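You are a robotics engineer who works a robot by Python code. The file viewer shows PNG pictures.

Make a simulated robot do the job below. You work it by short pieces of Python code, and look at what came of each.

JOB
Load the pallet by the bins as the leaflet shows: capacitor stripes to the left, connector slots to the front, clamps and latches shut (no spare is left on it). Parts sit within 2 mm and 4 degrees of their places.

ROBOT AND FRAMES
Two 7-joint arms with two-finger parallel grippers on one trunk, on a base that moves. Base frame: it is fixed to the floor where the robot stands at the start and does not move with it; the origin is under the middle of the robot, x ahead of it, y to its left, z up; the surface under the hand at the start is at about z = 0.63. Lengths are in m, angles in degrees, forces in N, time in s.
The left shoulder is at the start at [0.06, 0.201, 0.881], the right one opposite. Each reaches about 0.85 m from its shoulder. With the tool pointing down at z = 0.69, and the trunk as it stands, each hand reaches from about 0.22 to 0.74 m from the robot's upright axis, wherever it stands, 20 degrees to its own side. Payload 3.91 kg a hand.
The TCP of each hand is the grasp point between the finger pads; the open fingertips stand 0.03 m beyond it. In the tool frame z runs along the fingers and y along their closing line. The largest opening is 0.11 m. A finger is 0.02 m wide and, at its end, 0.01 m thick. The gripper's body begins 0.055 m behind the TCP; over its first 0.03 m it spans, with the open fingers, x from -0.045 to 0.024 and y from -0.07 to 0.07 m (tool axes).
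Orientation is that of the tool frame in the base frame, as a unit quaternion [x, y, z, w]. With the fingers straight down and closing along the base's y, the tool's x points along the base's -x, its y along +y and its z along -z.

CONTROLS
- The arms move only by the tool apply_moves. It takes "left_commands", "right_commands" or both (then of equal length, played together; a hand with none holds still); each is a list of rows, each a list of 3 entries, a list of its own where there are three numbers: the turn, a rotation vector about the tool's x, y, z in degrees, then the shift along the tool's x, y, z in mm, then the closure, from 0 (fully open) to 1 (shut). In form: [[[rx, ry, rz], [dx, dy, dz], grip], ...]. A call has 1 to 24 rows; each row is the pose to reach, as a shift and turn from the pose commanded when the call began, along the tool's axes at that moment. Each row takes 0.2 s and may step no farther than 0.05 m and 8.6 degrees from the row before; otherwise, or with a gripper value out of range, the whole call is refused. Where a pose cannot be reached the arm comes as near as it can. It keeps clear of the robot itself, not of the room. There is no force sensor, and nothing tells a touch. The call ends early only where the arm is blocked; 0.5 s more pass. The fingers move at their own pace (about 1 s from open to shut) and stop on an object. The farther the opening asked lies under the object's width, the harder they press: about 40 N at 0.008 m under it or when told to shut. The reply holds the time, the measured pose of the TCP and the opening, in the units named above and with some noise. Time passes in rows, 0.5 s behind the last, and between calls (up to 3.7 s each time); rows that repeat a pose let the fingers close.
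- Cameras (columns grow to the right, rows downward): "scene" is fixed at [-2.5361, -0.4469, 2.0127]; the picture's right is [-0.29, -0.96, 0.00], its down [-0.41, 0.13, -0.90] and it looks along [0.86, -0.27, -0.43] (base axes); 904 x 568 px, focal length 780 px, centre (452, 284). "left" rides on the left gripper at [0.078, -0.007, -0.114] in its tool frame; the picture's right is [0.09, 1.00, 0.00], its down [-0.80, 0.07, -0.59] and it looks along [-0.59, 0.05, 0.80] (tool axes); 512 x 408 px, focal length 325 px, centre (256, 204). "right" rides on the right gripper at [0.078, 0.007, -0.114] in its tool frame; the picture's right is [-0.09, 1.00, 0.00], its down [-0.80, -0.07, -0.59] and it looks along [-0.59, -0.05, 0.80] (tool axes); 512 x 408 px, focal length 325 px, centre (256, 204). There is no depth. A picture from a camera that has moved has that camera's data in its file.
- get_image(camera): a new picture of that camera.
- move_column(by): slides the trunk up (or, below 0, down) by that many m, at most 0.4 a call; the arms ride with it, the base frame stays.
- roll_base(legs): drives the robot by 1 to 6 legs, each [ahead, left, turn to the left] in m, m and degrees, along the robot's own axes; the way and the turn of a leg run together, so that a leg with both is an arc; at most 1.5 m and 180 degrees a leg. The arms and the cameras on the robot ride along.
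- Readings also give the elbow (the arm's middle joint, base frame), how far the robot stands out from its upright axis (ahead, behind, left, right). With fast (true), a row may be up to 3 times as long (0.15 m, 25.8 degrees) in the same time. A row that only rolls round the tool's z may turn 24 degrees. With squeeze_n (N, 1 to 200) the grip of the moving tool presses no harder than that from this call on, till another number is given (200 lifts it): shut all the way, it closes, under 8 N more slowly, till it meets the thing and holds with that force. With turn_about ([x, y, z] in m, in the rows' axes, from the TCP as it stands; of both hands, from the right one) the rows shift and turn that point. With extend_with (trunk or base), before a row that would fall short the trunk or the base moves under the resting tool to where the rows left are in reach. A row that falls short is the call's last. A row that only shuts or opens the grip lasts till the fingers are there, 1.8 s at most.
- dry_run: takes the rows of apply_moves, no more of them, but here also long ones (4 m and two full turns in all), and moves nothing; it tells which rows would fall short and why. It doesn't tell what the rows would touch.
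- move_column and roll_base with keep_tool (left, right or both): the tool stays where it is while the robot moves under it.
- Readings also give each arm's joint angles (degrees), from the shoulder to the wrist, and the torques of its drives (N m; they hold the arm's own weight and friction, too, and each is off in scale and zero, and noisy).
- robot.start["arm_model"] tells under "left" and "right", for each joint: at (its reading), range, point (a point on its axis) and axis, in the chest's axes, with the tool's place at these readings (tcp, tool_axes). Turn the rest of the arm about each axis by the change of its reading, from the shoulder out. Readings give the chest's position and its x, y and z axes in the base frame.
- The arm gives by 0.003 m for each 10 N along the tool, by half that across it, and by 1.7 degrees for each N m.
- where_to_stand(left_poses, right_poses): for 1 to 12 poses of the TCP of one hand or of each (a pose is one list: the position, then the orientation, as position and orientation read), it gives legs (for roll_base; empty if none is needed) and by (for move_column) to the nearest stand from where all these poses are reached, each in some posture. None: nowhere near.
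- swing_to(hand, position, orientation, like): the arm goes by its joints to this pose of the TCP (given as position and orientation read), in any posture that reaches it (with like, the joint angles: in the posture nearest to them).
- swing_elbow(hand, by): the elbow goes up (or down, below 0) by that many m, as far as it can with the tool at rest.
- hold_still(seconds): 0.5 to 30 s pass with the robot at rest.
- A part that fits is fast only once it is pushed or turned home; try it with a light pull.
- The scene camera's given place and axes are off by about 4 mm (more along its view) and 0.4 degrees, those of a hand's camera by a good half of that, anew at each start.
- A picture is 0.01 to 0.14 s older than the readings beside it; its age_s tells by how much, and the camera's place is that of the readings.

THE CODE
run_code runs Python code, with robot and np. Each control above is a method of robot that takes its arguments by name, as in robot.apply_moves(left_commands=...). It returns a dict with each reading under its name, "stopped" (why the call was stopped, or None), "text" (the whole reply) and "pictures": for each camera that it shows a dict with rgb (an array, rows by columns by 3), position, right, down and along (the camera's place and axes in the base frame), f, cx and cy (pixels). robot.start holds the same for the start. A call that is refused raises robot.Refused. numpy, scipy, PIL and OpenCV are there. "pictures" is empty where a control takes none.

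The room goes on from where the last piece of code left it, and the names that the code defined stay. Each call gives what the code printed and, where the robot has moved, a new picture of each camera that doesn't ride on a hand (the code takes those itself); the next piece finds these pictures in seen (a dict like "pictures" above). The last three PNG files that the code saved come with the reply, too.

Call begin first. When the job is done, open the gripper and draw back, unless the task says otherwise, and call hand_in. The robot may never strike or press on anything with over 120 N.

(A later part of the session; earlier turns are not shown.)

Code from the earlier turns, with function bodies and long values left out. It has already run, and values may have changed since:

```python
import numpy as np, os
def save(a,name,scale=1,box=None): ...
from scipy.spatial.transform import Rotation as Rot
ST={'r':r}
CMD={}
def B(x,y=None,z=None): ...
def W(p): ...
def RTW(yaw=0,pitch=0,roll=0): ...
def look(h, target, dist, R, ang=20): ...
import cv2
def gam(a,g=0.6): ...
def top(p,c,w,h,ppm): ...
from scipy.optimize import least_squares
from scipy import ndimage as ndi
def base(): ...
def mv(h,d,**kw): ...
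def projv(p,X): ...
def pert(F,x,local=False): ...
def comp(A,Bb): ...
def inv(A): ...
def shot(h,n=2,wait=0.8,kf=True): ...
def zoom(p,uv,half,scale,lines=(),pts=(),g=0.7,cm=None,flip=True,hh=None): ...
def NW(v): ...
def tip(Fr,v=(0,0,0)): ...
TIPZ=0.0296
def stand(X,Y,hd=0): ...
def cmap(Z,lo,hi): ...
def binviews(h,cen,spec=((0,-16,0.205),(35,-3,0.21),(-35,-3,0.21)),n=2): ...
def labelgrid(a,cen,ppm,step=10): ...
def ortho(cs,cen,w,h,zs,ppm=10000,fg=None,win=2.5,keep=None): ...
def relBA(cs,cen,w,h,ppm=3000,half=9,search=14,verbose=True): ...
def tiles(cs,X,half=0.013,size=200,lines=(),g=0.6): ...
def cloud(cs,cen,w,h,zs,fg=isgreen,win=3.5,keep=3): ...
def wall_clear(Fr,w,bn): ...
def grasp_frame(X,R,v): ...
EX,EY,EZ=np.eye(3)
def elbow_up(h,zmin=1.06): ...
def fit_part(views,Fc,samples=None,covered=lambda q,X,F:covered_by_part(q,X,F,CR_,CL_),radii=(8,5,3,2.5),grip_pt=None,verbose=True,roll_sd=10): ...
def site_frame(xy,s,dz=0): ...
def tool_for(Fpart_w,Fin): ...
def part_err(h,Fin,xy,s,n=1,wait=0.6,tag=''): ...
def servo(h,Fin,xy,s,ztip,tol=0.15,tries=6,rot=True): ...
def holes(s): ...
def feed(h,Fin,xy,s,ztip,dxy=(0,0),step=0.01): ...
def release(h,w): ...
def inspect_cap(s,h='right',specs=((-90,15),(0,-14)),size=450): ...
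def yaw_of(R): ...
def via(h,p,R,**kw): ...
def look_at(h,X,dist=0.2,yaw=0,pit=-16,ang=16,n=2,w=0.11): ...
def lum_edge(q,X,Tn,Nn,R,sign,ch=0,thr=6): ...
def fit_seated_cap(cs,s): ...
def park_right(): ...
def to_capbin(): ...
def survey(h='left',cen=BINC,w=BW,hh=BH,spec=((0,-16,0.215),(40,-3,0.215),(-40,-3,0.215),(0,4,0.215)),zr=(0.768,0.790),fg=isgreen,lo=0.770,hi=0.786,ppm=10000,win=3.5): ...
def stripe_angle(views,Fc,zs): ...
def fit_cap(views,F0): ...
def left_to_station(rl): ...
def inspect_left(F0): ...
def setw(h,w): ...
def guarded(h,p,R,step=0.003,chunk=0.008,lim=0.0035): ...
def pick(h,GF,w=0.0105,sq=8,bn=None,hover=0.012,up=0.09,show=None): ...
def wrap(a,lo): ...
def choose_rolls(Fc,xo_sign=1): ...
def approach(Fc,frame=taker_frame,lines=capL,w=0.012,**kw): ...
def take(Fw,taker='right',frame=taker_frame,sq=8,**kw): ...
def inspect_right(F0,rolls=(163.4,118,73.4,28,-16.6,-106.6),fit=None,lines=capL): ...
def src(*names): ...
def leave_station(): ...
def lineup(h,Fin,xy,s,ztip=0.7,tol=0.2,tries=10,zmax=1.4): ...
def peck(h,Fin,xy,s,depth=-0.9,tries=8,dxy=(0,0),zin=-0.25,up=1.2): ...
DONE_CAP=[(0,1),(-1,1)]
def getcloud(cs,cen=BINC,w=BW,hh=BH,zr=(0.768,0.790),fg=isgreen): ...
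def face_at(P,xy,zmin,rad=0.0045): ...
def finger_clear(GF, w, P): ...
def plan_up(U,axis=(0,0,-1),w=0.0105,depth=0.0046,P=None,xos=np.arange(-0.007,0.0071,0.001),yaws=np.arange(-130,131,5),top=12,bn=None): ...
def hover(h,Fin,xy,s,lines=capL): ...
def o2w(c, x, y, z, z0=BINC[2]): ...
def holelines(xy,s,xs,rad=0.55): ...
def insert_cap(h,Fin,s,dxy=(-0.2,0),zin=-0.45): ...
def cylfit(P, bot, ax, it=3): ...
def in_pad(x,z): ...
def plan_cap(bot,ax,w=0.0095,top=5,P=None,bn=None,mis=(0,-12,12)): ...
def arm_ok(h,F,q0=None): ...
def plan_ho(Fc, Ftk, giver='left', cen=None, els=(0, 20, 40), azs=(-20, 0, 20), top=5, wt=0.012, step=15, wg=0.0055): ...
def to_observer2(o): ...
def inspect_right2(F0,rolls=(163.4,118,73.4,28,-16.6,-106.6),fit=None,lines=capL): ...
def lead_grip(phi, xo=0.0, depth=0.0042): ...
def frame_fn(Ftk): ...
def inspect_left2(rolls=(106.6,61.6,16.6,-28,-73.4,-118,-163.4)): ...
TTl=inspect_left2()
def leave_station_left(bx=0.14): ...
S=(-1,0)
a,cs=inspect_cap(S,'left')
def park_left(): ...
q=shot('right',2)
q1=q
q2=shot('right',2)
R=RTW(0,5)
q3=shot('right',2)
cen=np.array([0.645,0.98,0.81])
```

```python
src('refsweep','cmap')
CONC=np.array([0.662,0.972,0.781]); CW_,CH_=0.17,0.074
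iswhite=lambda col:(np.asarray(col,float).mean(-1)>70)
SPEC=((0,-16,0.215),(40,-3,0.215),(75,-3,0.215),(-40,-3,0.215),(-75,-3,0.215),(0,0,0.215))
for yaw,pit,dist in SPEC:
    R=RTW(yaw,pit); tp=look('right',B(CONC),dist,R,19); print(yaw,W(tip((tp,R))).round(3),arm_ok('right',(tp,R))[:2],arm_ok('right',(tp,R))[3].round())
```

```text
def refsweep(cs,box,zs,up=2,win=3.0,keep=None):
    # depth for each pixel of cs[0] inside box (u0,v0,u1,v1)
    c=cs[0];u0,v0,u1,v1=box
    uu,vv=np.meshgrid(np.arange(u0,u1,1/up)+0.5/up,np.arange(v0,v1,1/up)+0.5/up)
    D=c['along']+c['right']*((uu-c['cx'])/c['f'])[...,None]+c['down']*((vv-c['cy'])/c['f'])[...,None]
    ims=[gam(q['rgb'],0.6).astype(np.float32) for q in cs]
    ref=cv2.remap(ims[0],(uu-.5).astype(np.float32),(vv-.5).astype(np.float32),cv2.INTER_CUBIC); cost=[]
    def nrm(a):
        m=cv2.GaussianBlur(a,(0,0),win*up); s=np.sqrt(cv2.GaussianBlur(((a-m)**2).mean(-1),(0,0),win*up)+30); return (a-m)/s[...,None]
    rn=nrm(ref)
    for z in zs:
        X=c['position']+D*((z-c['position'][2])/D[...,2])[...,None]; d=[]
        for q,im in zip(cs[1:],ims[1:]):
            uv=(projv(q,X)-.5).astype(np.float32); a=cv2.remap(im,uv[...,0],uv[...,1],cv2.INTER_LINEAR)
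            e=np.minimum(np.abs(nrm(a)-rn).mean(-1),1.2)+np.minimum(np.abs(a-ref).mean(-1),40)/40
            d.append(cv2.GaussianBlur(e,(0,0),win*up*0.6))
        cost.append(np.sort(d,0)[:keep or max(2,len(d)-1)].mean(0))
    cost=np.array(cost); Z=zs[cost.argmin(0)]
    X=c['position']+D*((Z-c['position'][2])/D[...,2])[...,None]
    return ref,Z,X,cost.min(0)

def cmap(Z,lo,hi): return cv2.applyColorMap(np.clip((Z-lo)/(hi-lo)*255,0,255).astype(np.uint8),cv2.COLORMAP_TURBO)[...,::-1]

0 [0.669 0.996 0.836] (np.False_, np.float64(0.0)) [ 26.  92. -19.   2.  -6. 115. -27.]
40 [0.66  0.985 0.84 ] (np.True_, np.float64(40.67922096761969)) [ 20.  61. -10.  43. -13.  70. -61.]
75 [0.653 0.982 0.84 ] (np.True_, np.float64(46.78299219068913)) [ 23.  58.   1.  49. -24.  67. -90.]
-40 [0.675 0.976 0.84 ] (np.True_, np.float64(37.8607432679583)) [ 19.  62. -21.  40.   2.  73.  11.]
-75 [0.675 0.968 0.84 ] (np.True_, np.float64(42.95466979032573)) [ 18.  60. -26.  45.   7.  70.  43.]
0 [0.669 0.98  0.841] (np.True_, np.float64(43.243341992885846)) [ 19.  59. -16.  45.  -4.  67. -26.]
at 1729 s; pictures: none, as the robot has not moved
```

```python
CONST=(0.20,0.45)
mv('right',(0,-0.04,0.04)); stand(*CONST)
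SPEC=((0,-16,0.215),(40,-3,0.215),(75,-3,0.215),(0,0,0.215),(-40,-3,0.215),(-75,-3,0.215))
def consurvey(spec=SPEC,cen=CONC,w=CW_,hh=CH_,ppm=9000):
    cs=binviews('right',cen,spec,n=3); cs,X=relBA(cs,[cen[0],cen[1],cen[2]],w+0.02,hh+0.034)
    return cs
def conmap(cs,cen=CONC,w=CW_,hh=CH_,ppm=9000,win=2.5):
    col,Zr=ortho(cs,cen,w,hh,np.arange(0.768,0.798,0.0005),ppm,win=win,keep=3); hm=cmap(Zr,0.770,0.794)*iswhite(col)[...,None]
    save(np.vstack([labelgrid(col*1.1,cen,ppm),labelgrid(hm*0.7+col*0.3,cen,ppm)]),'m.png')
SV=consurvey(); conmap(SV)
```

```text
base [ 0.1984  0.449  -0.6   ] None
tracks 244 res 0.34272903387460474 -> 0.2217149353386958 [[0.3, -0.0, -1.0], [0.1, 0.1, -0.2], [0.0, -0.0, -0.0], [-0.2, -0.0, 0.4], [-0.1, 0.3, 0.2], [-0.0, -0.2, -0.0]]
at 1748 s; pictures: scene, m.png
```

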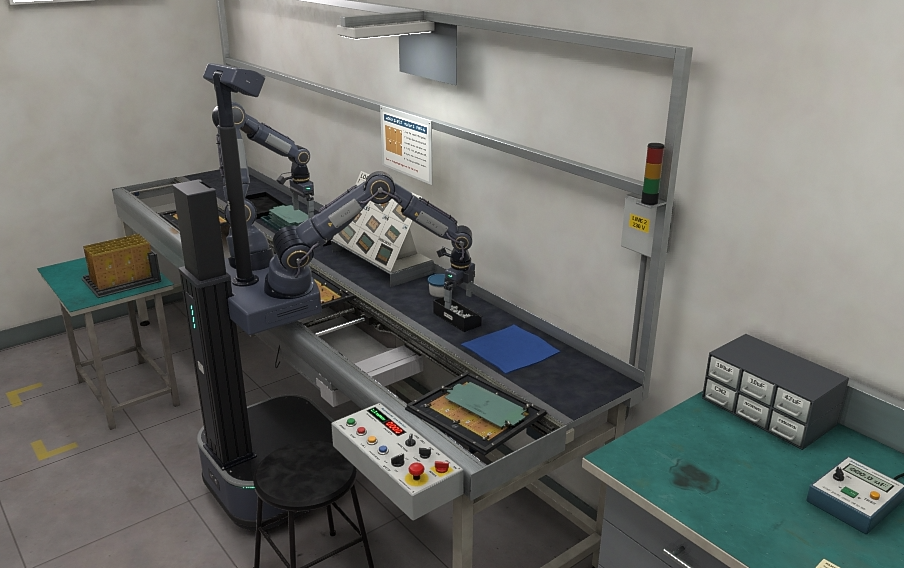

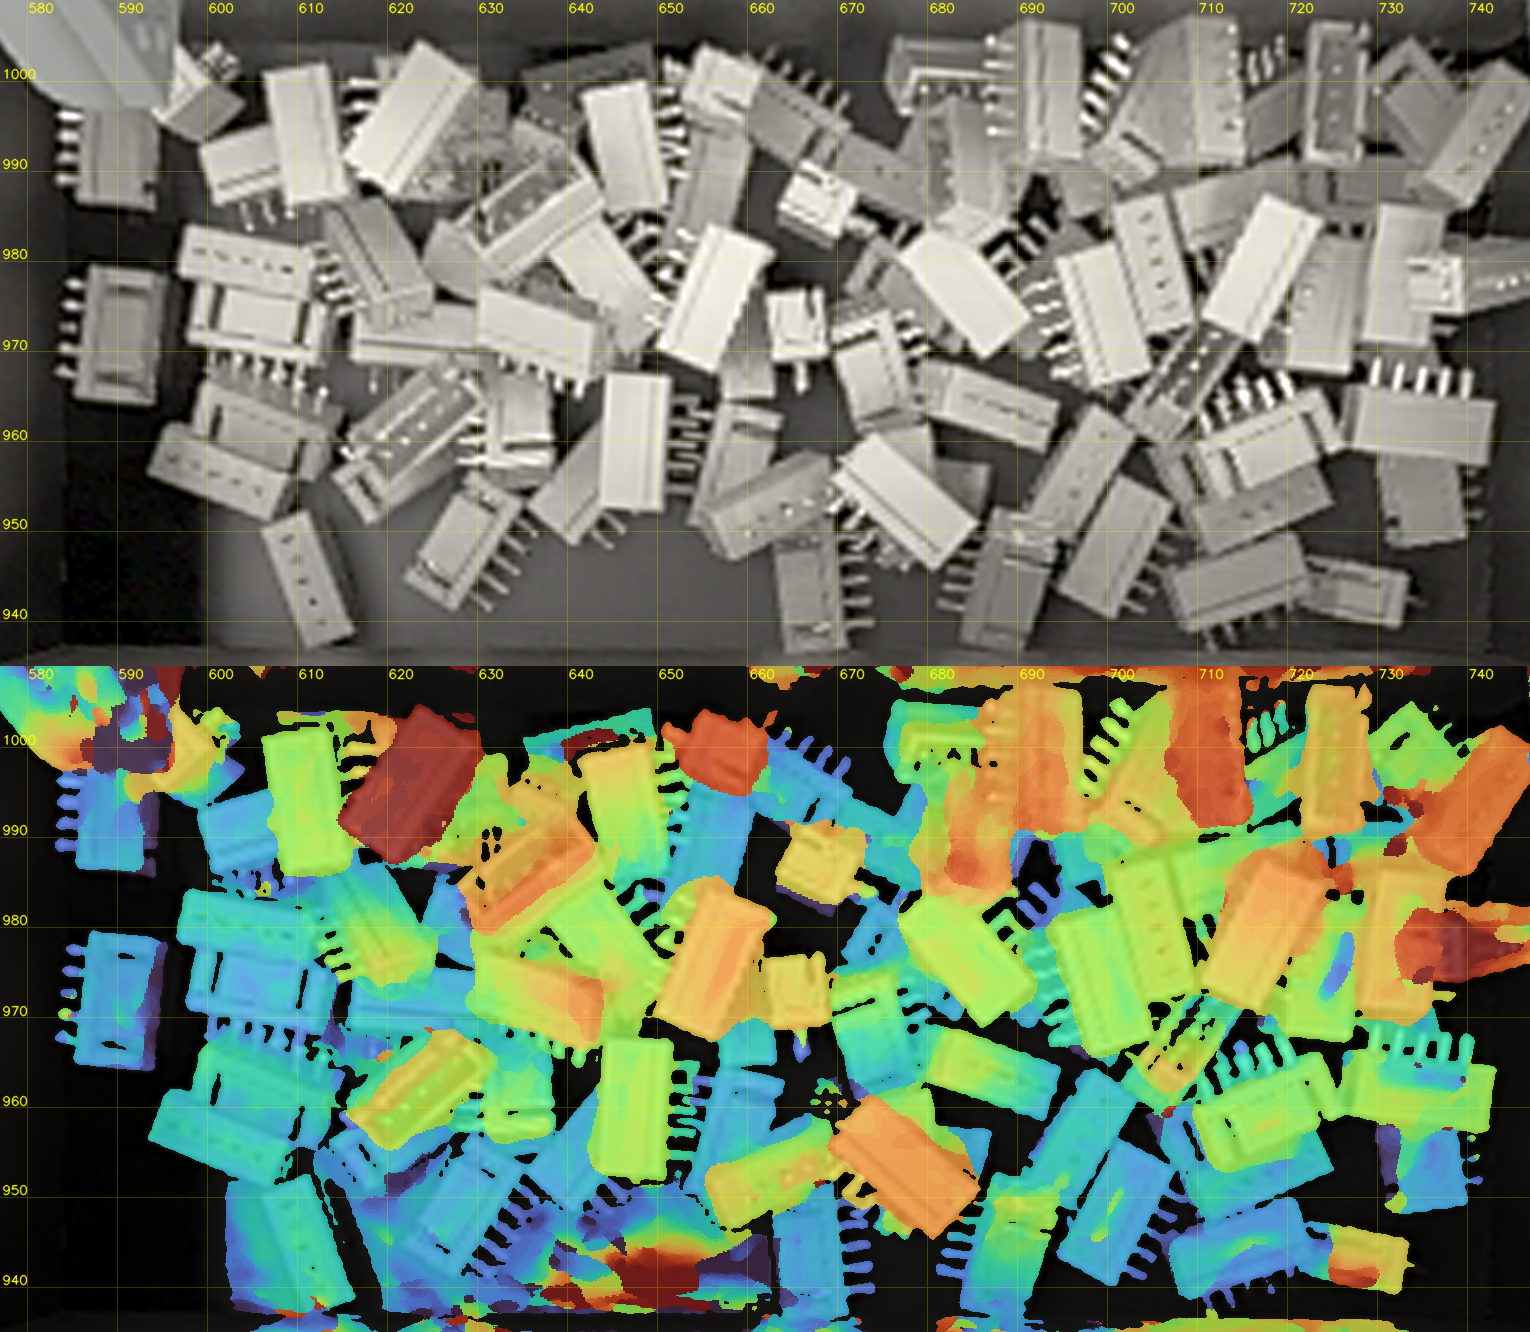

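```python
pts=[(0.6045,0.974,0.776),(0.6477,0.960,0.782),(0.6655,0.973,0.785),(0.6235,0.961,0.783),(0.6575,0.976,0.788)]
save(np.vstack([tiles(SV,o2w(SV[0],*p,z0=CONC[2]),0.013,300,g=0.9) for p in pts]),'m.png')
```

```text
at 1748 s; pictures: m.png
```

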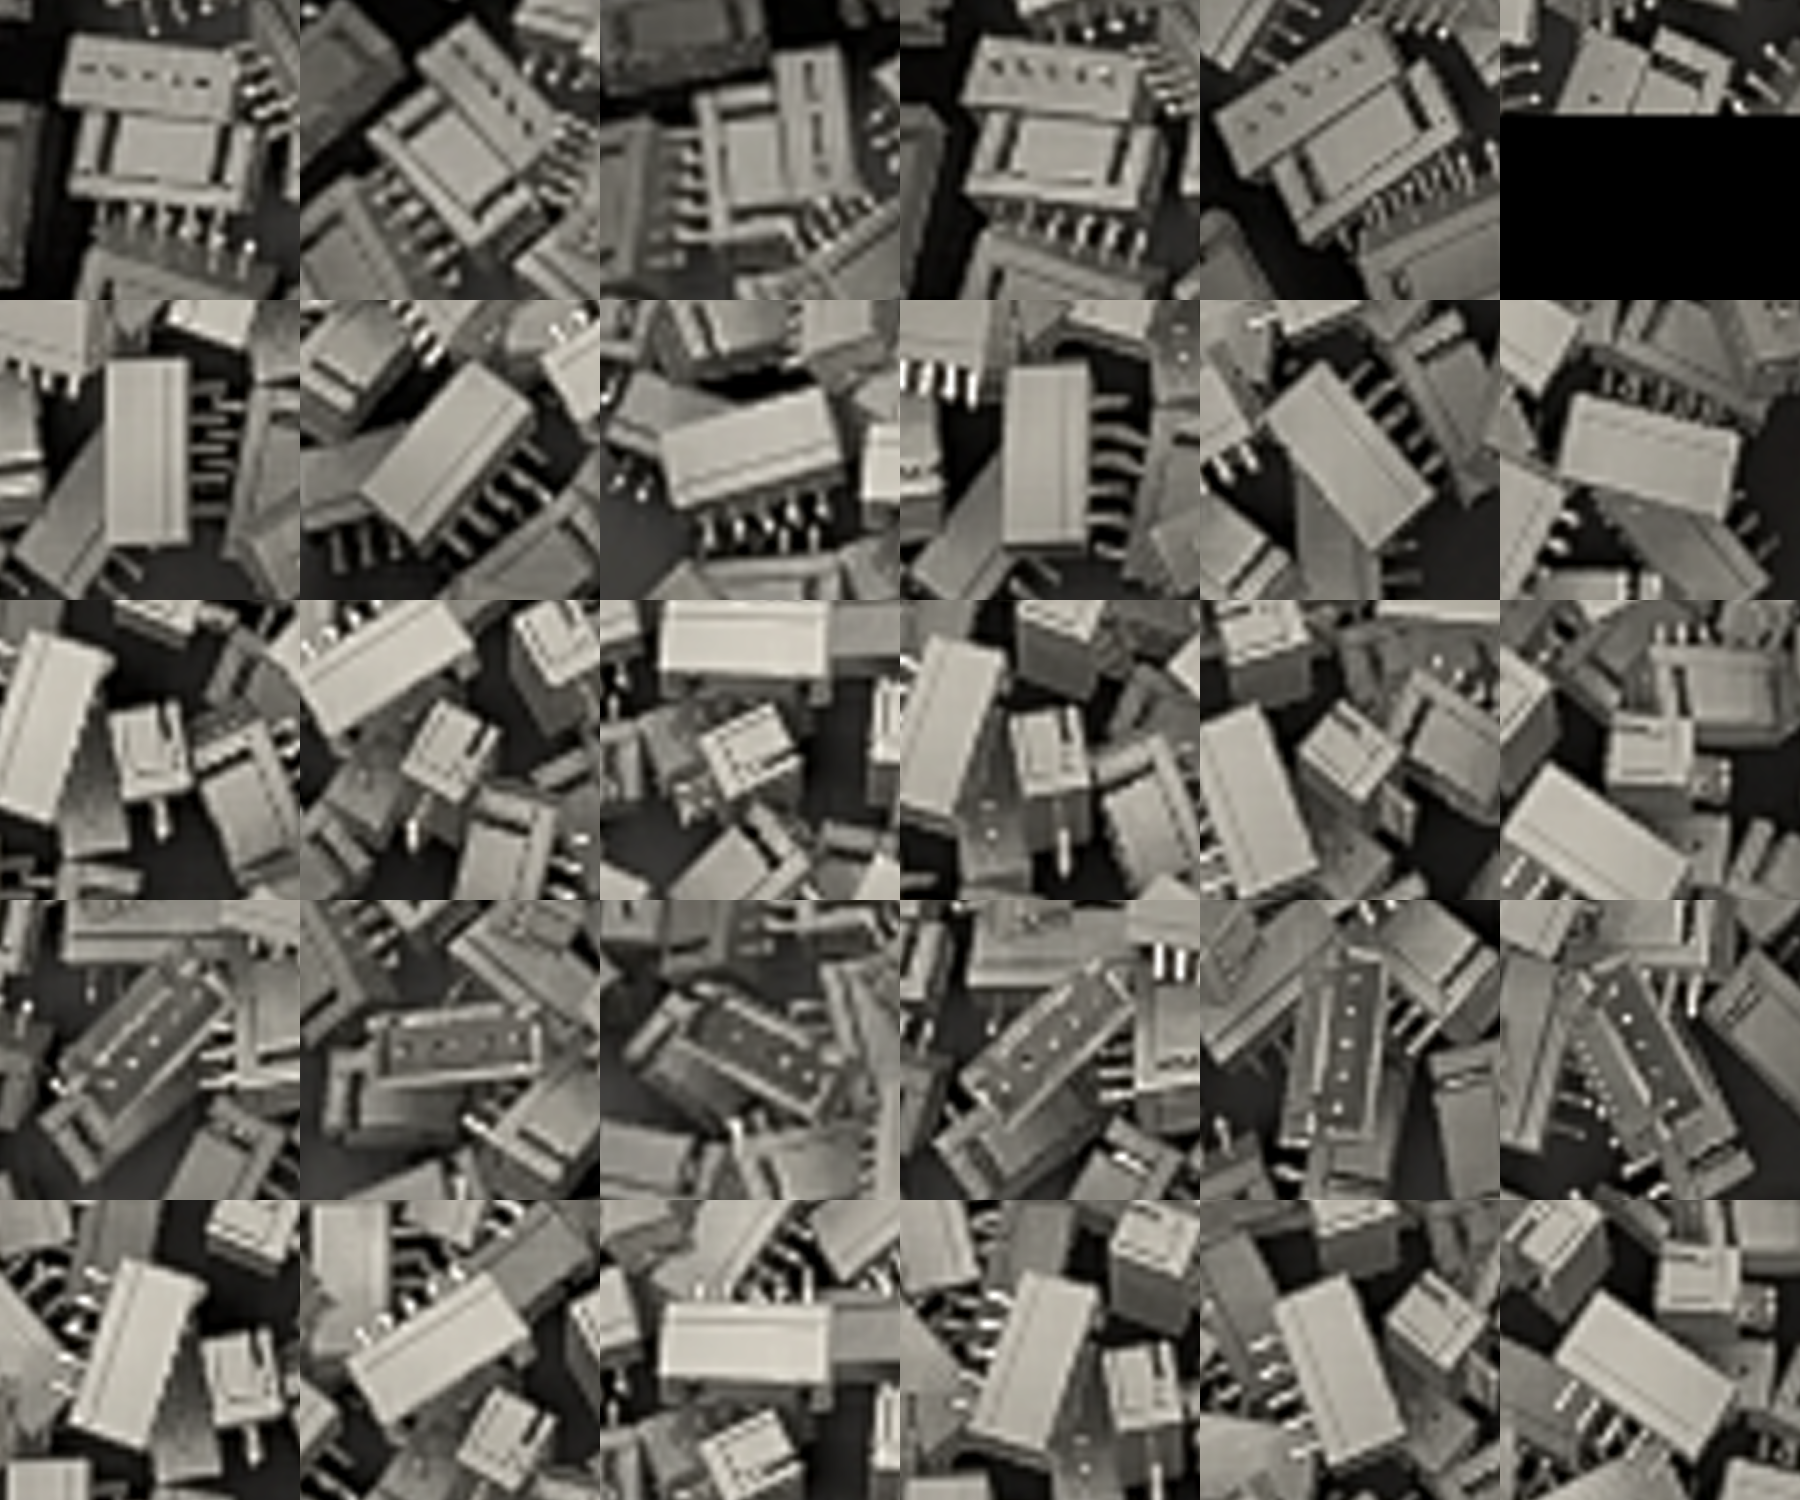

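```python
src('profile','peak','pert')
KL,KT,KH,KP=0.0149,0.00575,0.007,0.0034; PY0=0.0   # length, thickness, height, pin length
def conbox(): return np.array([-KL/2,-KT/2+PY0,0]),np.array([KL/2,KT/2+PY0,KH])
def conedges():
    lo,hi=conbox(); E=[]
    for ax in range(3):
        o=[a for a in range(3) if a!=ax]
        for s1 in (0,1):
            for s2 in (0,1):
                p=lo.copy(); p[o[0]]=(lo,hi)[s1][o[0]]; p[o[1]]=(lo,hi)[s2][o[1]]; q=p.copy(); q[ax]=hi[ax]
                E.append((p,q,np.eye(3)[o[0]]*(2*s1-1),np.eye(3)[o[1]]*(2*s2-1)))
    return E
def conL(F,q=None,allv=False):
    O,R=F; L=[]; v=None if q is None else R.inv().apply(q['position']-O)
    for p,r,n1,n2 in conedges():
        if v is None or allv or (v-p)@n1>0 or (v-p)@n2>0: L.append((O+R.apply([p,r]),(0,160,255) if p[2]>0 and r[2]>0 else (255,0,0)))
    for x in (-5,-2.5,0,2.5,5): L.append((O+R.apply([[x*1e-3,0,0],[x*1e-3,0,-KP]]),(255,255,0)))
    if v is None or v[1]<0:
        for x in (-0.0048,0.0048): L.append((O+R.apply([[x,-KT/2+PY0,0.0018],[x,-KT/2+PY0,KH]]),(255,0,255)))
    return L
UPV={'back':EY,'front':-EY,'top':EZ,'pins':-EZ,'R':EX,'L':-EX}
def conframe(kind,x,y,z,d,P=None,ref=None):
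    c=o2w(ref or SV[0],x*1e-3,y*1e-3,z*1e-3,z0=CONC[2]); u=UPV[kind]; ref_=-EY if kind in('top','pins') else -EZ
    lo,hi=conbox(); fc=(lo+hi)/2+u*(hi-lo)/2; n=np.array([0,0,1.]); d=B(d[0],d[1],0)
    for it in range(3):
        d=d-n*(d@n); d/=np.linalg.norm(d); R=Rot.align_vectors([n,d],[u,ref_])[0]; F=(c-R.apply(fc),R)
        if P is None or it==2: break
        L=R.inv().apply(B(P)-c); m=(np.abs(L)<np.where(u!=0,0.004,(hi-lo)/2-0.0006)).all(1); Q=B(P[m])-c
        s=least_squares(lambda k:np.r_[(Q[:,2]-k[0]*Q[:,0]-k[1]*Q[:,1]-k[2])/0.0005,k[:2]*10],np.zeros(3),loss='cauchy').x
        n=np.array([-s[0],-s[1],1]); n/=np.linalg.norm(n); c=o2w(ref or SV[0],x*1e-3,y*1e-3,c[2]+s[2],z0=CONC[2])
    return F
def fit_con_bin(cs,F,radii=(2.5,1.8,1.3),verbose=False):
    lo,hi=conbox(); cen=(lo+hi)/2; F00=F
    for R_ in radii:
        obs=[]
        for i,q in enumerate(cs):
            v=F[1].inv().apply(q['position']-F[0]); up=F[1].inv().apply([0,0,1])
            for p,r,n1,n2 in conedges():
                c1,c2=[(v-p)@n/np.linalg.norm(v-p) for n in (n1,n2)]
                if max(c1,c2)<0.5: continue
                t=(r-p)/np.linalg.norm(r-p); nn=(n2 if c1>c2 else n1)
                for s in np.arange(0.001,np.linalg.norm(r-p)-0.0008,0.0012):
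                    X=F[0]+F[1].apply(p+t*s); e=lum_edge(q,X,F[1].apply(t),F[1].apply(nn),R_,-1,1,7)
                    if e: obs.append((i,p+t*s,*e))
        I=np.array([o[0] for o in obs]);L=np.array([o[1] for o in obs]);UV=np.array([o[2] for o in obs]);N=np.array([o[3] for o in obs])
        C=(F[0]+F[1].apply(cen),F[1])
        def f_(x):
            G=pert(C,x[:6],True);P=G[0]+G[1].apply(L-cen);r=np.zeros(len(I))
            for i,q in enumerate(cs): m=I==i; r[m]=((UV[m]-projv(q,P[m]))*N[m]).sum(1)
            return np.r_[(r-x[6])/0.25,x[:3]/1.5,x[3:6]/6,x[6]/0.3]
        sol=least_squares(f_,np.zeros(7),loss='cauchy'); G=pert(C,sol.x[:6],True); F=(G[0]-G[1].apply(cen),G[1])
    rs=np.abs(sol.fun[:len(I)])*0.25
    return F,(len(I),round(float(np.median(rs)),2),round(float(sol.x[6]),2))
def concloud(cs): 
    P=getcloud(cs,CONC,CW_,CH_,(0.768,0.798),iswhite); return P
CLD=concloud(SV); print(CLD.shape)
INIT={'c1':('back',656.3,976,788,(-0.91,0.42)),'c2':('back',677.5,953.3,788,(-0.69,-0.72)),'c3':('back',717,979.3,788,(-0.88,0.47)),'c4':('back',647.6,960,782,(1,0)),
'c5':('back',636.3,972,785,(-0.28,-0.96)),'c6':('back',684,976.7,782,(0.75,0.66)),'t1':('top',623,961.5,784,(-0.64,0.77)),'e1':('R',665.5,973,785,(0.08,-1)),'e2':('R',667.5,986.7,785.5,(0.87,-0.5)),
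'p1':('pins',611.2,944.7,777,(0.92,0.38)),'p2':('pins',686.8,964,781,(0.35,0.94)),'p3':('pins',662.7,953,784,(-0.5,0.87)),'t2':('top',635,986,788,(0.62,-0.78)),'f1':('front',717.3,960,782.5,(-0.4,0.92)),'c7':('back',734.5,961.5,782,(0.1,1))}
FIT={}; o=[]
for k,v in INIT.items():
    F=conframe(*v,P=CLD); F,st=fit_con_bin(SV,F); FIT[k]=F; mid=F[0]+F[1].apply([0,0,KH/2]); print(k,(W(mid)*1e3).round(1),'up in part',F[1].inv().apply([0,0,1]).round(2),st)
    o.append(np.hstack([tiles([q],mid,0.012,200,conL(F,q),g=0.9) for q in (SV[0],SV[2],SV[4])]))
save(np.vstack([np.hstack(o[i:i+3]) for i in range(0,15,3)]),'m.png')
```

```text
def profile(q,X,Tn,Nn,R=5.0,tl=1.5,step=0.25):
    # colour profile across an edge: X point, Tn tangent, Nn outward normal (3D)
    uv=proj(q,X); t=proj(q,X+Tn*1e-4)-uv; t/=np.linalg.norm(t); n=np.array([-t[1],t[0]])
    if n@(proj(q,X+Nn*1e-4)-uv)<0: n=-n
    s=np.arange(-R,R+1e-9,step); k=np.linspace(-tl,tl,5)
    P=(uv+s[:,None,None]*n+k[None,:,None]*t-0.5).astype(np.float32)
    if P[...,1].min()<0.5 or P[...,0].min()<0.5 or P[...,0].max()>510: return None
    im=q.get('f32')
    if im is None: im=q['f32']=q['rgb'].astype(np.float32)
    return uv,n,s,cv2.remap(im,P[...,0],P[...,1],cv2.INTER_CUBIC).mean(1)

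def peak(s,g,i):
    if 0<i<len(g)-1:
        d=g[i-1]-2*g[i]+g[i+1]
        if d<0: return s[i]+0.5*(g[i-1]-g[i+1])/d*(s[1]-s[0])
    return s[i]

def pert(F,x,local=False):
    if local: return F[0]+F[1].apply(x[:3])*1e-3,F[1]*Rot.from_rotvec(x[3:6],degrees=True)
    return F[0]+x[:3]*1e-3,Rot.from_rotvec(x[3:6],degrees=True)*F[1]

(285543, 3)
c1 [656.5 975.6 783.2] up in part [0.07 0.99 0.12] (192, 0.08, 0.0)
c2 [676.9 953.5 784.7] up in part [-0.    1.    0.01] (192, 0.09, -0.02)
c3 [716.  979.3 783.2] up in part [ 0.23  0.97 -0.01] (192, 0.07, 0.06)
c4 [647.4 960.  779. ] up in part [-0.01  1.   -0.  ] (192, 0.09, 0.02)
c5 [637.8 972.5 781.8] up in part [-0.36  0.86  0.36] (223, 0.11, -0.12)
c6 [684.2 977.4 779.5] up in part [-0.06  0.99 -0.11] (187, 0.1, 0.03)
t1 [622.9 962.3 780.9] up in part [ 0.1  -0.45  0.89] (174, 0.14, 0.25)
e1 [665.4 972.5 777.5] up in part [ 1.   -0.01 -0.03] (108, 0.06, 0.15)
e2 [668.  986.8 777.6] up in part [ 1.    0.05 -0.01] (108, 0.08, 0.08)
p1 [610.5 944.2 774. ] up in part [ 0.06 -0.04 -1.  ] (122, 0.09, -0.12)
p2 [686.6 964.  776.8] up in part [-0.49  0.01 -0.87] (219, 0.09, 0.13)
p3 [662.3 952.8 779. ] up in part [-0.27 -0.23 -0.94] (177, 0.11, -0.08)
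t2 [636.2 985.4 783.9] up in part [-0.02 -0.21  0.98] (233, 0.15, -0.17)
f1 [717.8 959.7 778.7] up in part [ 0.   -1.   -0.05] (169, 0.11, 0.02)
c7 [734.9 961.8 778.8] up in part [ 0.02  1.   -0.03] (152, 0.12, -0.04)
at 1748 s; pictures: m.png
```

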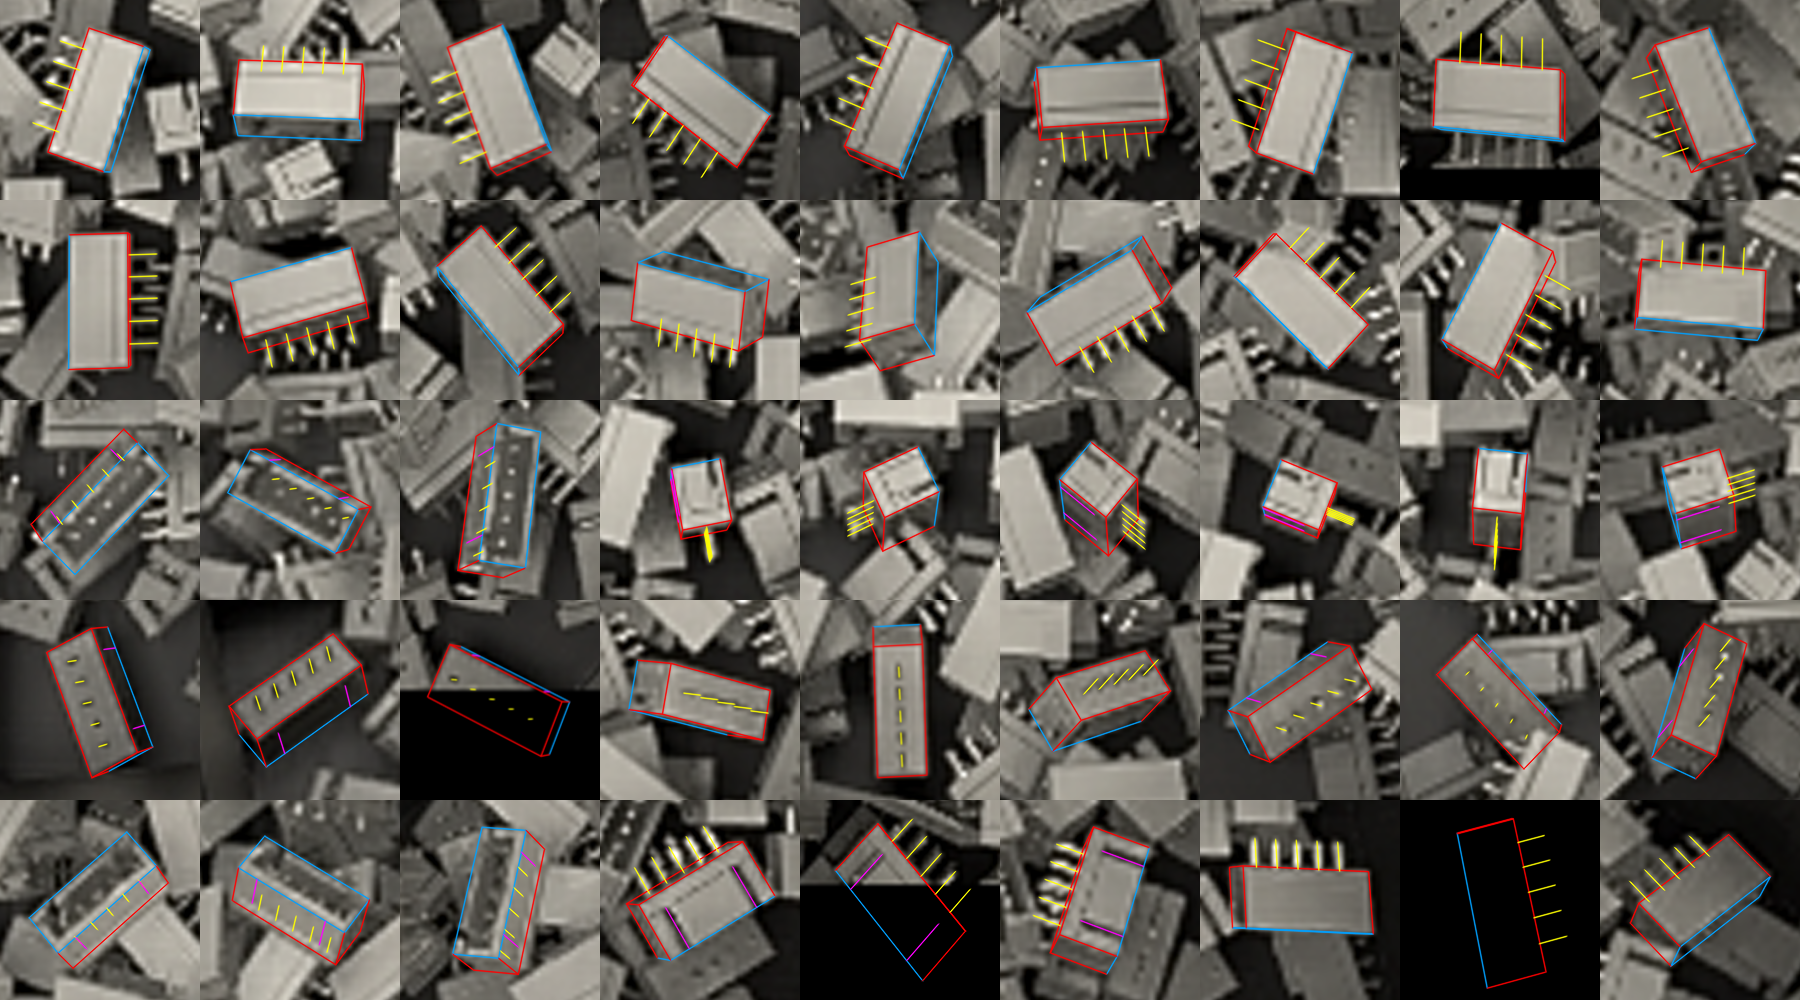

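```python
CONBIN={'x0':0.5835,'x1':0.743,'y0':0.9372,'y1':1.0052,'ztop':0.816}
def flipz(F): return F[0],F[1]*Rot.from_euler('z',180,degrees=True)
for k in ('e1','e2'): FIT[k]=flipz(FIT[k])
def final_grips():
    out=[]
    for dep in (0.005,0.004,0.003):
        for cov in (0.0085,0.007,0.0055):
            xe=-KL/2+cov
            out.append((dep,cov,(np.array([-(0.010-xe),0,TIPZ-dep+KH]),Rot.from_euler('y',180,degrees=True))))
    return out
FG=final_grips()
def fbox_clear(G,wg,wt):
    # G: giver tool in the taker's tool frame; fingers only, fine sampling near the tips
    d=1
    for F,w1,w2 in ((G,wg,wt),(inv(G),wt,wg)):
        P=FPT.copy(); P[:,1]+=np.sign(P[:,1])*w1/2; L=F[0]+F[1].apply(P); th=0.0105+np.clip(TIPZ-L[:,2],0,0.03)*0.15
        q=np.stack([np.abs(L[:,0])-0.0102,np.maximum(w2/2-np.abs(L[:,1]),np.abs(L[:,1])-w2/2-th),L[:,2]-TIPZ],1)
        d=min(d,(np.linalg.norm(np.maximum(q,0),axis=1)+np.minimum(q.max(1),0)).min())
    return d
FPT=np.array([(x,s*(1e-6+y*(0.0105+(TIPZ-z)*0.15)),z) for x in np.linspace(-.0098,.0098,9) for y in (0,0.25,0.5,0.75,1) for z in (TIPZ-0.0003,0.027,0.024,0.020,0.015,0.01) for s in(1,-1)])
def ho_quality(Fc,wg):
    best_=None
    for dep,cov,Ftk in FG:
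        G=comp(Ftk,inv(Fc)); c=min(fbox_clear(G,wg,0.0095),fbox_clear(G,wg+0.005,0.0055))
        if c>0.0007:
            s=dep*cov*1e6+min(c,0.002)*5e3
            if best_ is None or s>best_[0]: best_=(s,dep,cov,c,Ftk)
    return best_
def plan_con(F,P=None,bn=None,top=3,mina=8,name=''):
    P=CLD if P is None else P; bn=bn or CONBIN; lo,hi=conbox(); cen=F[0]+F[1].apply((lo+hi)/2); cw=W(cen)
    P=P[(np.linalg.norm(P[:,:2]-cw[:2],axis=1)<0.036)&(P[:,2]>cw[2]-0.005)]; L=F[1].inv().apply(B(P)-F[0])
    own=((L>lo-0.0013)&(L<hi+0.0013)).all(1)|((np.abs(L[:,0])<0.006)&(np.abs(L[:,1])<0.002)&(L[:,2]<0)&(L[:,2]>-0.0045)); P=P[~own][::3]; PB=B(P); res=[]
    for cax,wd in ((1,KT),(0,KL)):
        y0=F[1].apply(np.eye(3)[cax])
        if abs(y0[2])>0.45: continue
        o=[a for a in range(3) if a!=cax]; g=np.stack(np.meshgrid(*[np.arange(lo[a]+0.00025,hi[a],0.0005) for a in o]),-1).reshape(-1,2); FP=np.zeros((len(g),3)); FP[:,o]=g; FP=F[0]+F[1].apply(FP)
        w=wd+0.004
        for lean in sorted({0.0,round(y0[2]*0.5,2),round(y0[2],2)}):
          if abs(lean-y0[2])>0.27: continue
          for sg in (1,-1):
            yh=np.array([y0[0],y0[1],0]); yh/=np.linalg.norm(yh); y=(yh*np.sqrt(1-lean**2)+[0,0,lean])*sg; z0=np.array([0,0,-1.]); z0-=y*(y@z0); z0/=np.linalg.norm(z0)
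            for tl in (-24,-16,-8,0,8,16,24):
                z=Rot.from_rotvec(y*np.radians(tl)).apply(z0); R=Rot.from_matrix(np.array([np.cross(y,z),y,z]).T); yaw=yaw_of(R)
                if not -100<yaw<100: continue
                ft=R.inv().apply(FP-cen); pl=R.inv().apply(PB-cen); zmin=ft[:,2].min()
                for bx in np.arange(-0.014,0.0141,0.001):
                    for dep in np.arange(0.002,0.0066,0.0005):
                        bz=TIPZ-dep-zmin; ar=in_pad(bx+ft[:,0],bz+ft[:,2]).sum()*0.25
                        if ar<mina: continue
                        Lq=pl+[bx,0,bz]; th=0.0105+np.clip(TIPZ-Lq[:,2],0,0.03)*0.14
                        q=np.stack([np.abs(Lq[:,0])-0.010,np.maximum(w/2-np.abs(Lq[:,1]),np.abs(Lq[:,1])-w/2-th),Lq[:,2]-TIPZ],1)
                        dd=np.linalg.norm(np.maximum(q,0),axis=1)+np.minimum(q.max(1),0); fc=np.partition(dd,12)[12] if len(dd)>13 else 0.01
                        if fc<-0.0006: continue
                        GF=grasp_frame(cen,R,(bx,0,bz)); wc=wall_clear(GF,w,bn) if bn!='none' else 0.01
                        if wc<0.001: continue
                        res.append([min(fc,0.0012)*1e3*3+min(ar,22)*0.3+min(wc,0.003)*1e3-abs(lean-y0[2])*8-abs(tl)*0.02,'xy'[cax],yaw,tl,bx*1e3,dep*1e3,ar,fc*1e3,wc*1e3,GF,w,None])
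    res.sort(key=lambda r:-r[0]); hs=[]
    for r in res[:400]:
        r[11]=ho_quality(comp(inv(r[9]),F),r[10]-0.0045)
        if r[11]: hs.append(r)
    hs.sort(key=lambda r:-r[0]-r[11][0]*0.1)
    fm=lambda r:'%s score %.1f close %s yaw %.0f tilt %d bx %.0f depth %.1f area %.0f clear %.1f wall %.1f'%(name,*r[:9])
    if res: print(' any ',fm(res[0]))
    for r in hs[:top]: print(' H/O ',fm(r),'| taker depth %.1f cover %.1f gap %.1f'%tuple(np.array(r[11][1:4])*1e3))
    return res,hs
import time; t0=time.time(); PLN={}
for k,F in FIT.items():
    PLN[k]=plan_con(F,name=k,top=2)
    if time.time()-t0>200: print('time'); break
print(time.time()-t0)
```

```text
any  c1 score 4.6 close x yaw 66 tilt 8 bx -7 depth 2.0 area 10 clear -0.5 wall 6.2
165.09662914276123
at 1748 s; pictures: none, as the robot has not moved
```

```python
HG={'x0':0.575,'y0':0.930,'res':0.0005,'nx':360,'ny':170}
def heightgrid(cs,refs=(0,),win=2.5):
    Hs=[]
    for i in refs:
        order=[cs[i]]+[c for j,c in enumerate(cs) if j!=i]
        P,col=cloud(order,CONC,CW_,CH_,np.arange(0.768,0.798,0.0005),fg=iswhite,win=win)
        ix=((P[:,0]-HG['x0'])/HG['res']).astype(int); iy=((P[:,1]-HG['y0'])/HG['res']).astype(int); m=(ix>=0)&(ix<HG['nx'])&(iy>=0)&(iy<HG['ny'])
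        Hh=np.full((HG['ny'],HG['nx']),0.770); np.maximum.at(Hh,(iy[m],ix[m]),P[m,2]); Hs.append(ndi.median_filter(Hh,3))
    Hh=np.median(Hs,0) if len(Hs)>2 else np.min(Hs,0)
    return ndi.grey_opening(Hh,size=(4,4))
def showgrid(Hh,fits={},extra=()):
    k=4.5; a=cv2.resize(cmap(Hh[::-1],0.770,0.794),None,fx=k,fy=k,interpolation=cv2.INTER_NEAREST); a=np.ascontiguousarray(a)
    cen=np.array([HG['x0']+HG['nx']*HG['res']/2,HG['y0']+HG['ny']*HG['res']/2]); ppm=k/HG['res']
    px=lambda P:np.round(np.stack([(W(P)[:,0]-HG['x0'])*ppm,a.shape[0]-(W(P)[:,1]-HG['y0'])*ppm],1)).astype(np.int32)
    for n,F in fits.items():
        for l,c in conL(F)[:12]: cv2.polylines(a,[px(l)],False,(255,255,255),1,cv2.LINE_AA)
        cv2.putText(a,n,tuple(px(F[0][None]+F[1].apply([0,0,KH/2]))[0]),0,0.6,(0,0,0),2)
    for l in extra: cv2.polylines(a,[px(l)],False,(255,0,255),2,cv2.LINE_AA)
    return labelgrid(a,cen,ppm)
t0=time.time(); HH=heightgrid(SV,(0,1,4)); print(time.time()-t0); save(showgrid(HH,FIT),'m.png')
```

```text
151.81521344184875
at 1748 s; pictures: m.png
```

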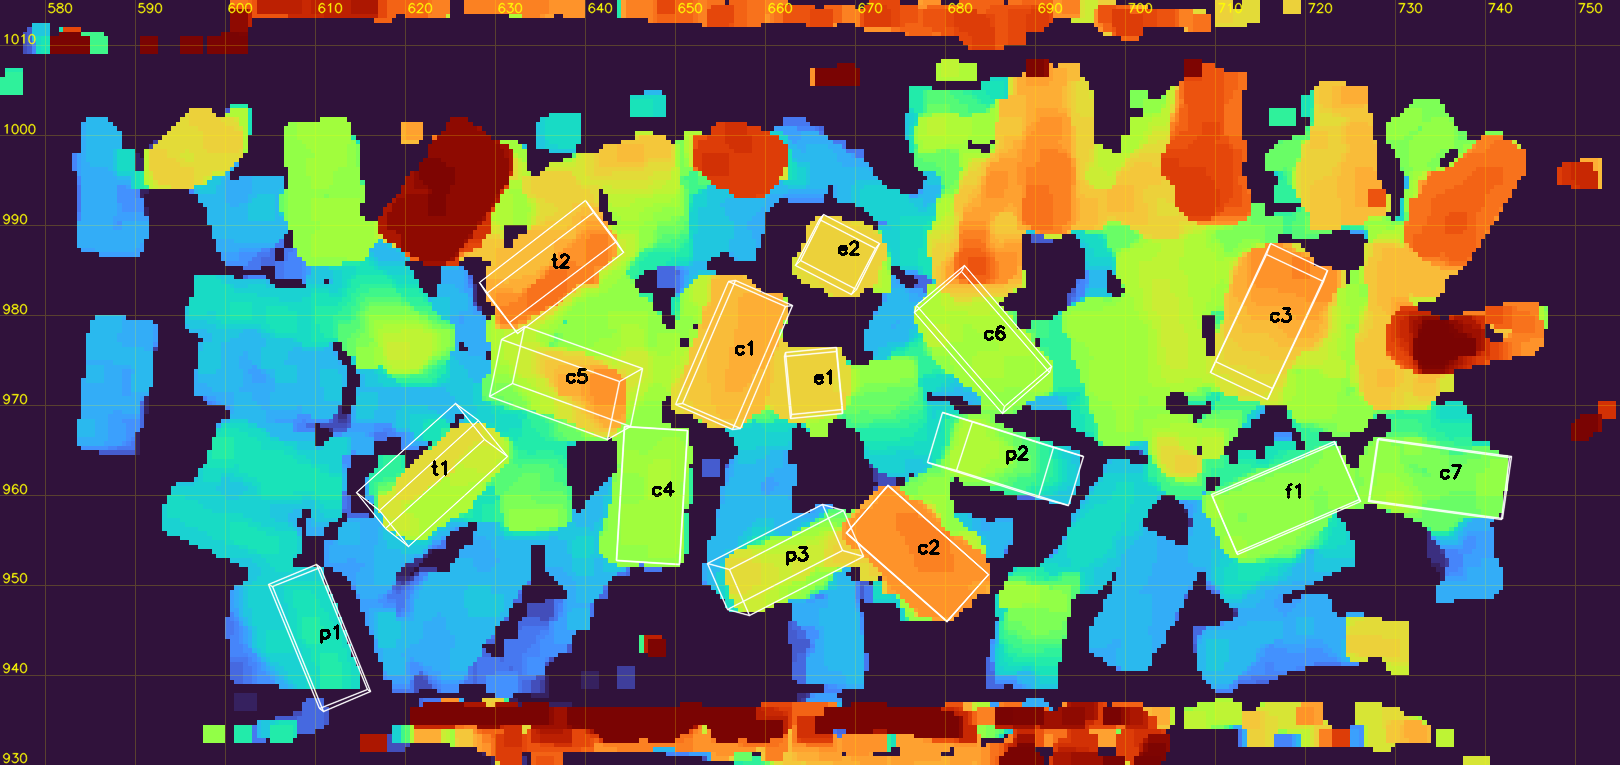

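```python
for c in SV: print(W(c['position']).round(3))
o=[]
for z in (0.806,0.814):
    cen=np.array([0.662,0.972,z]); o.append(np.hstack([labelgrid(gam(top(c,cen,0.19,0.095,4500),0.5),cen,4500) for c in (SV[0],SV[3])]))
save(np.vstack(o),'m.png')
q=TTl[0]; L=[(np.array([[sx*0.0102,sy*(q['hw']/2+y),z] for y,z in ((0,TIPZ),(0.011,TIPZ),(0.011,0),(0.0175,0),(0.0175,-0.03))]),(255,0,0)) for sy in (1,-1) for sx in (np.sign(q['position'][0]),)]
q2=TTl[2]; L2=[(np.array([[sx*x,np.sign(q2['position'][1])*(q['hw']/2+0.011),z] for x,z in ((0,TIPZ),(0.0102,TIPZ),(0.0102,0),(0.013,0),(0.013,-0.03))]),(255,0,0)) for sx in (1,-1)]
save(np.hstack([tiles([q],np.array([0,0,0.005]),0.035,700,L),tiles([q2],np.array([0,0,0.005]),0.035,700,L2)]),'m2.png')
```

```text
[0.66  0.96  0.997]
[0.7   0.924 0.988]
[0.72  0.955 0.988]
[0.66  0.9   0.985]
[0.622 0.926 0.989]
[0.603 0.958 0.989]
at 1748 s; pictures: m.png, m2.png
```

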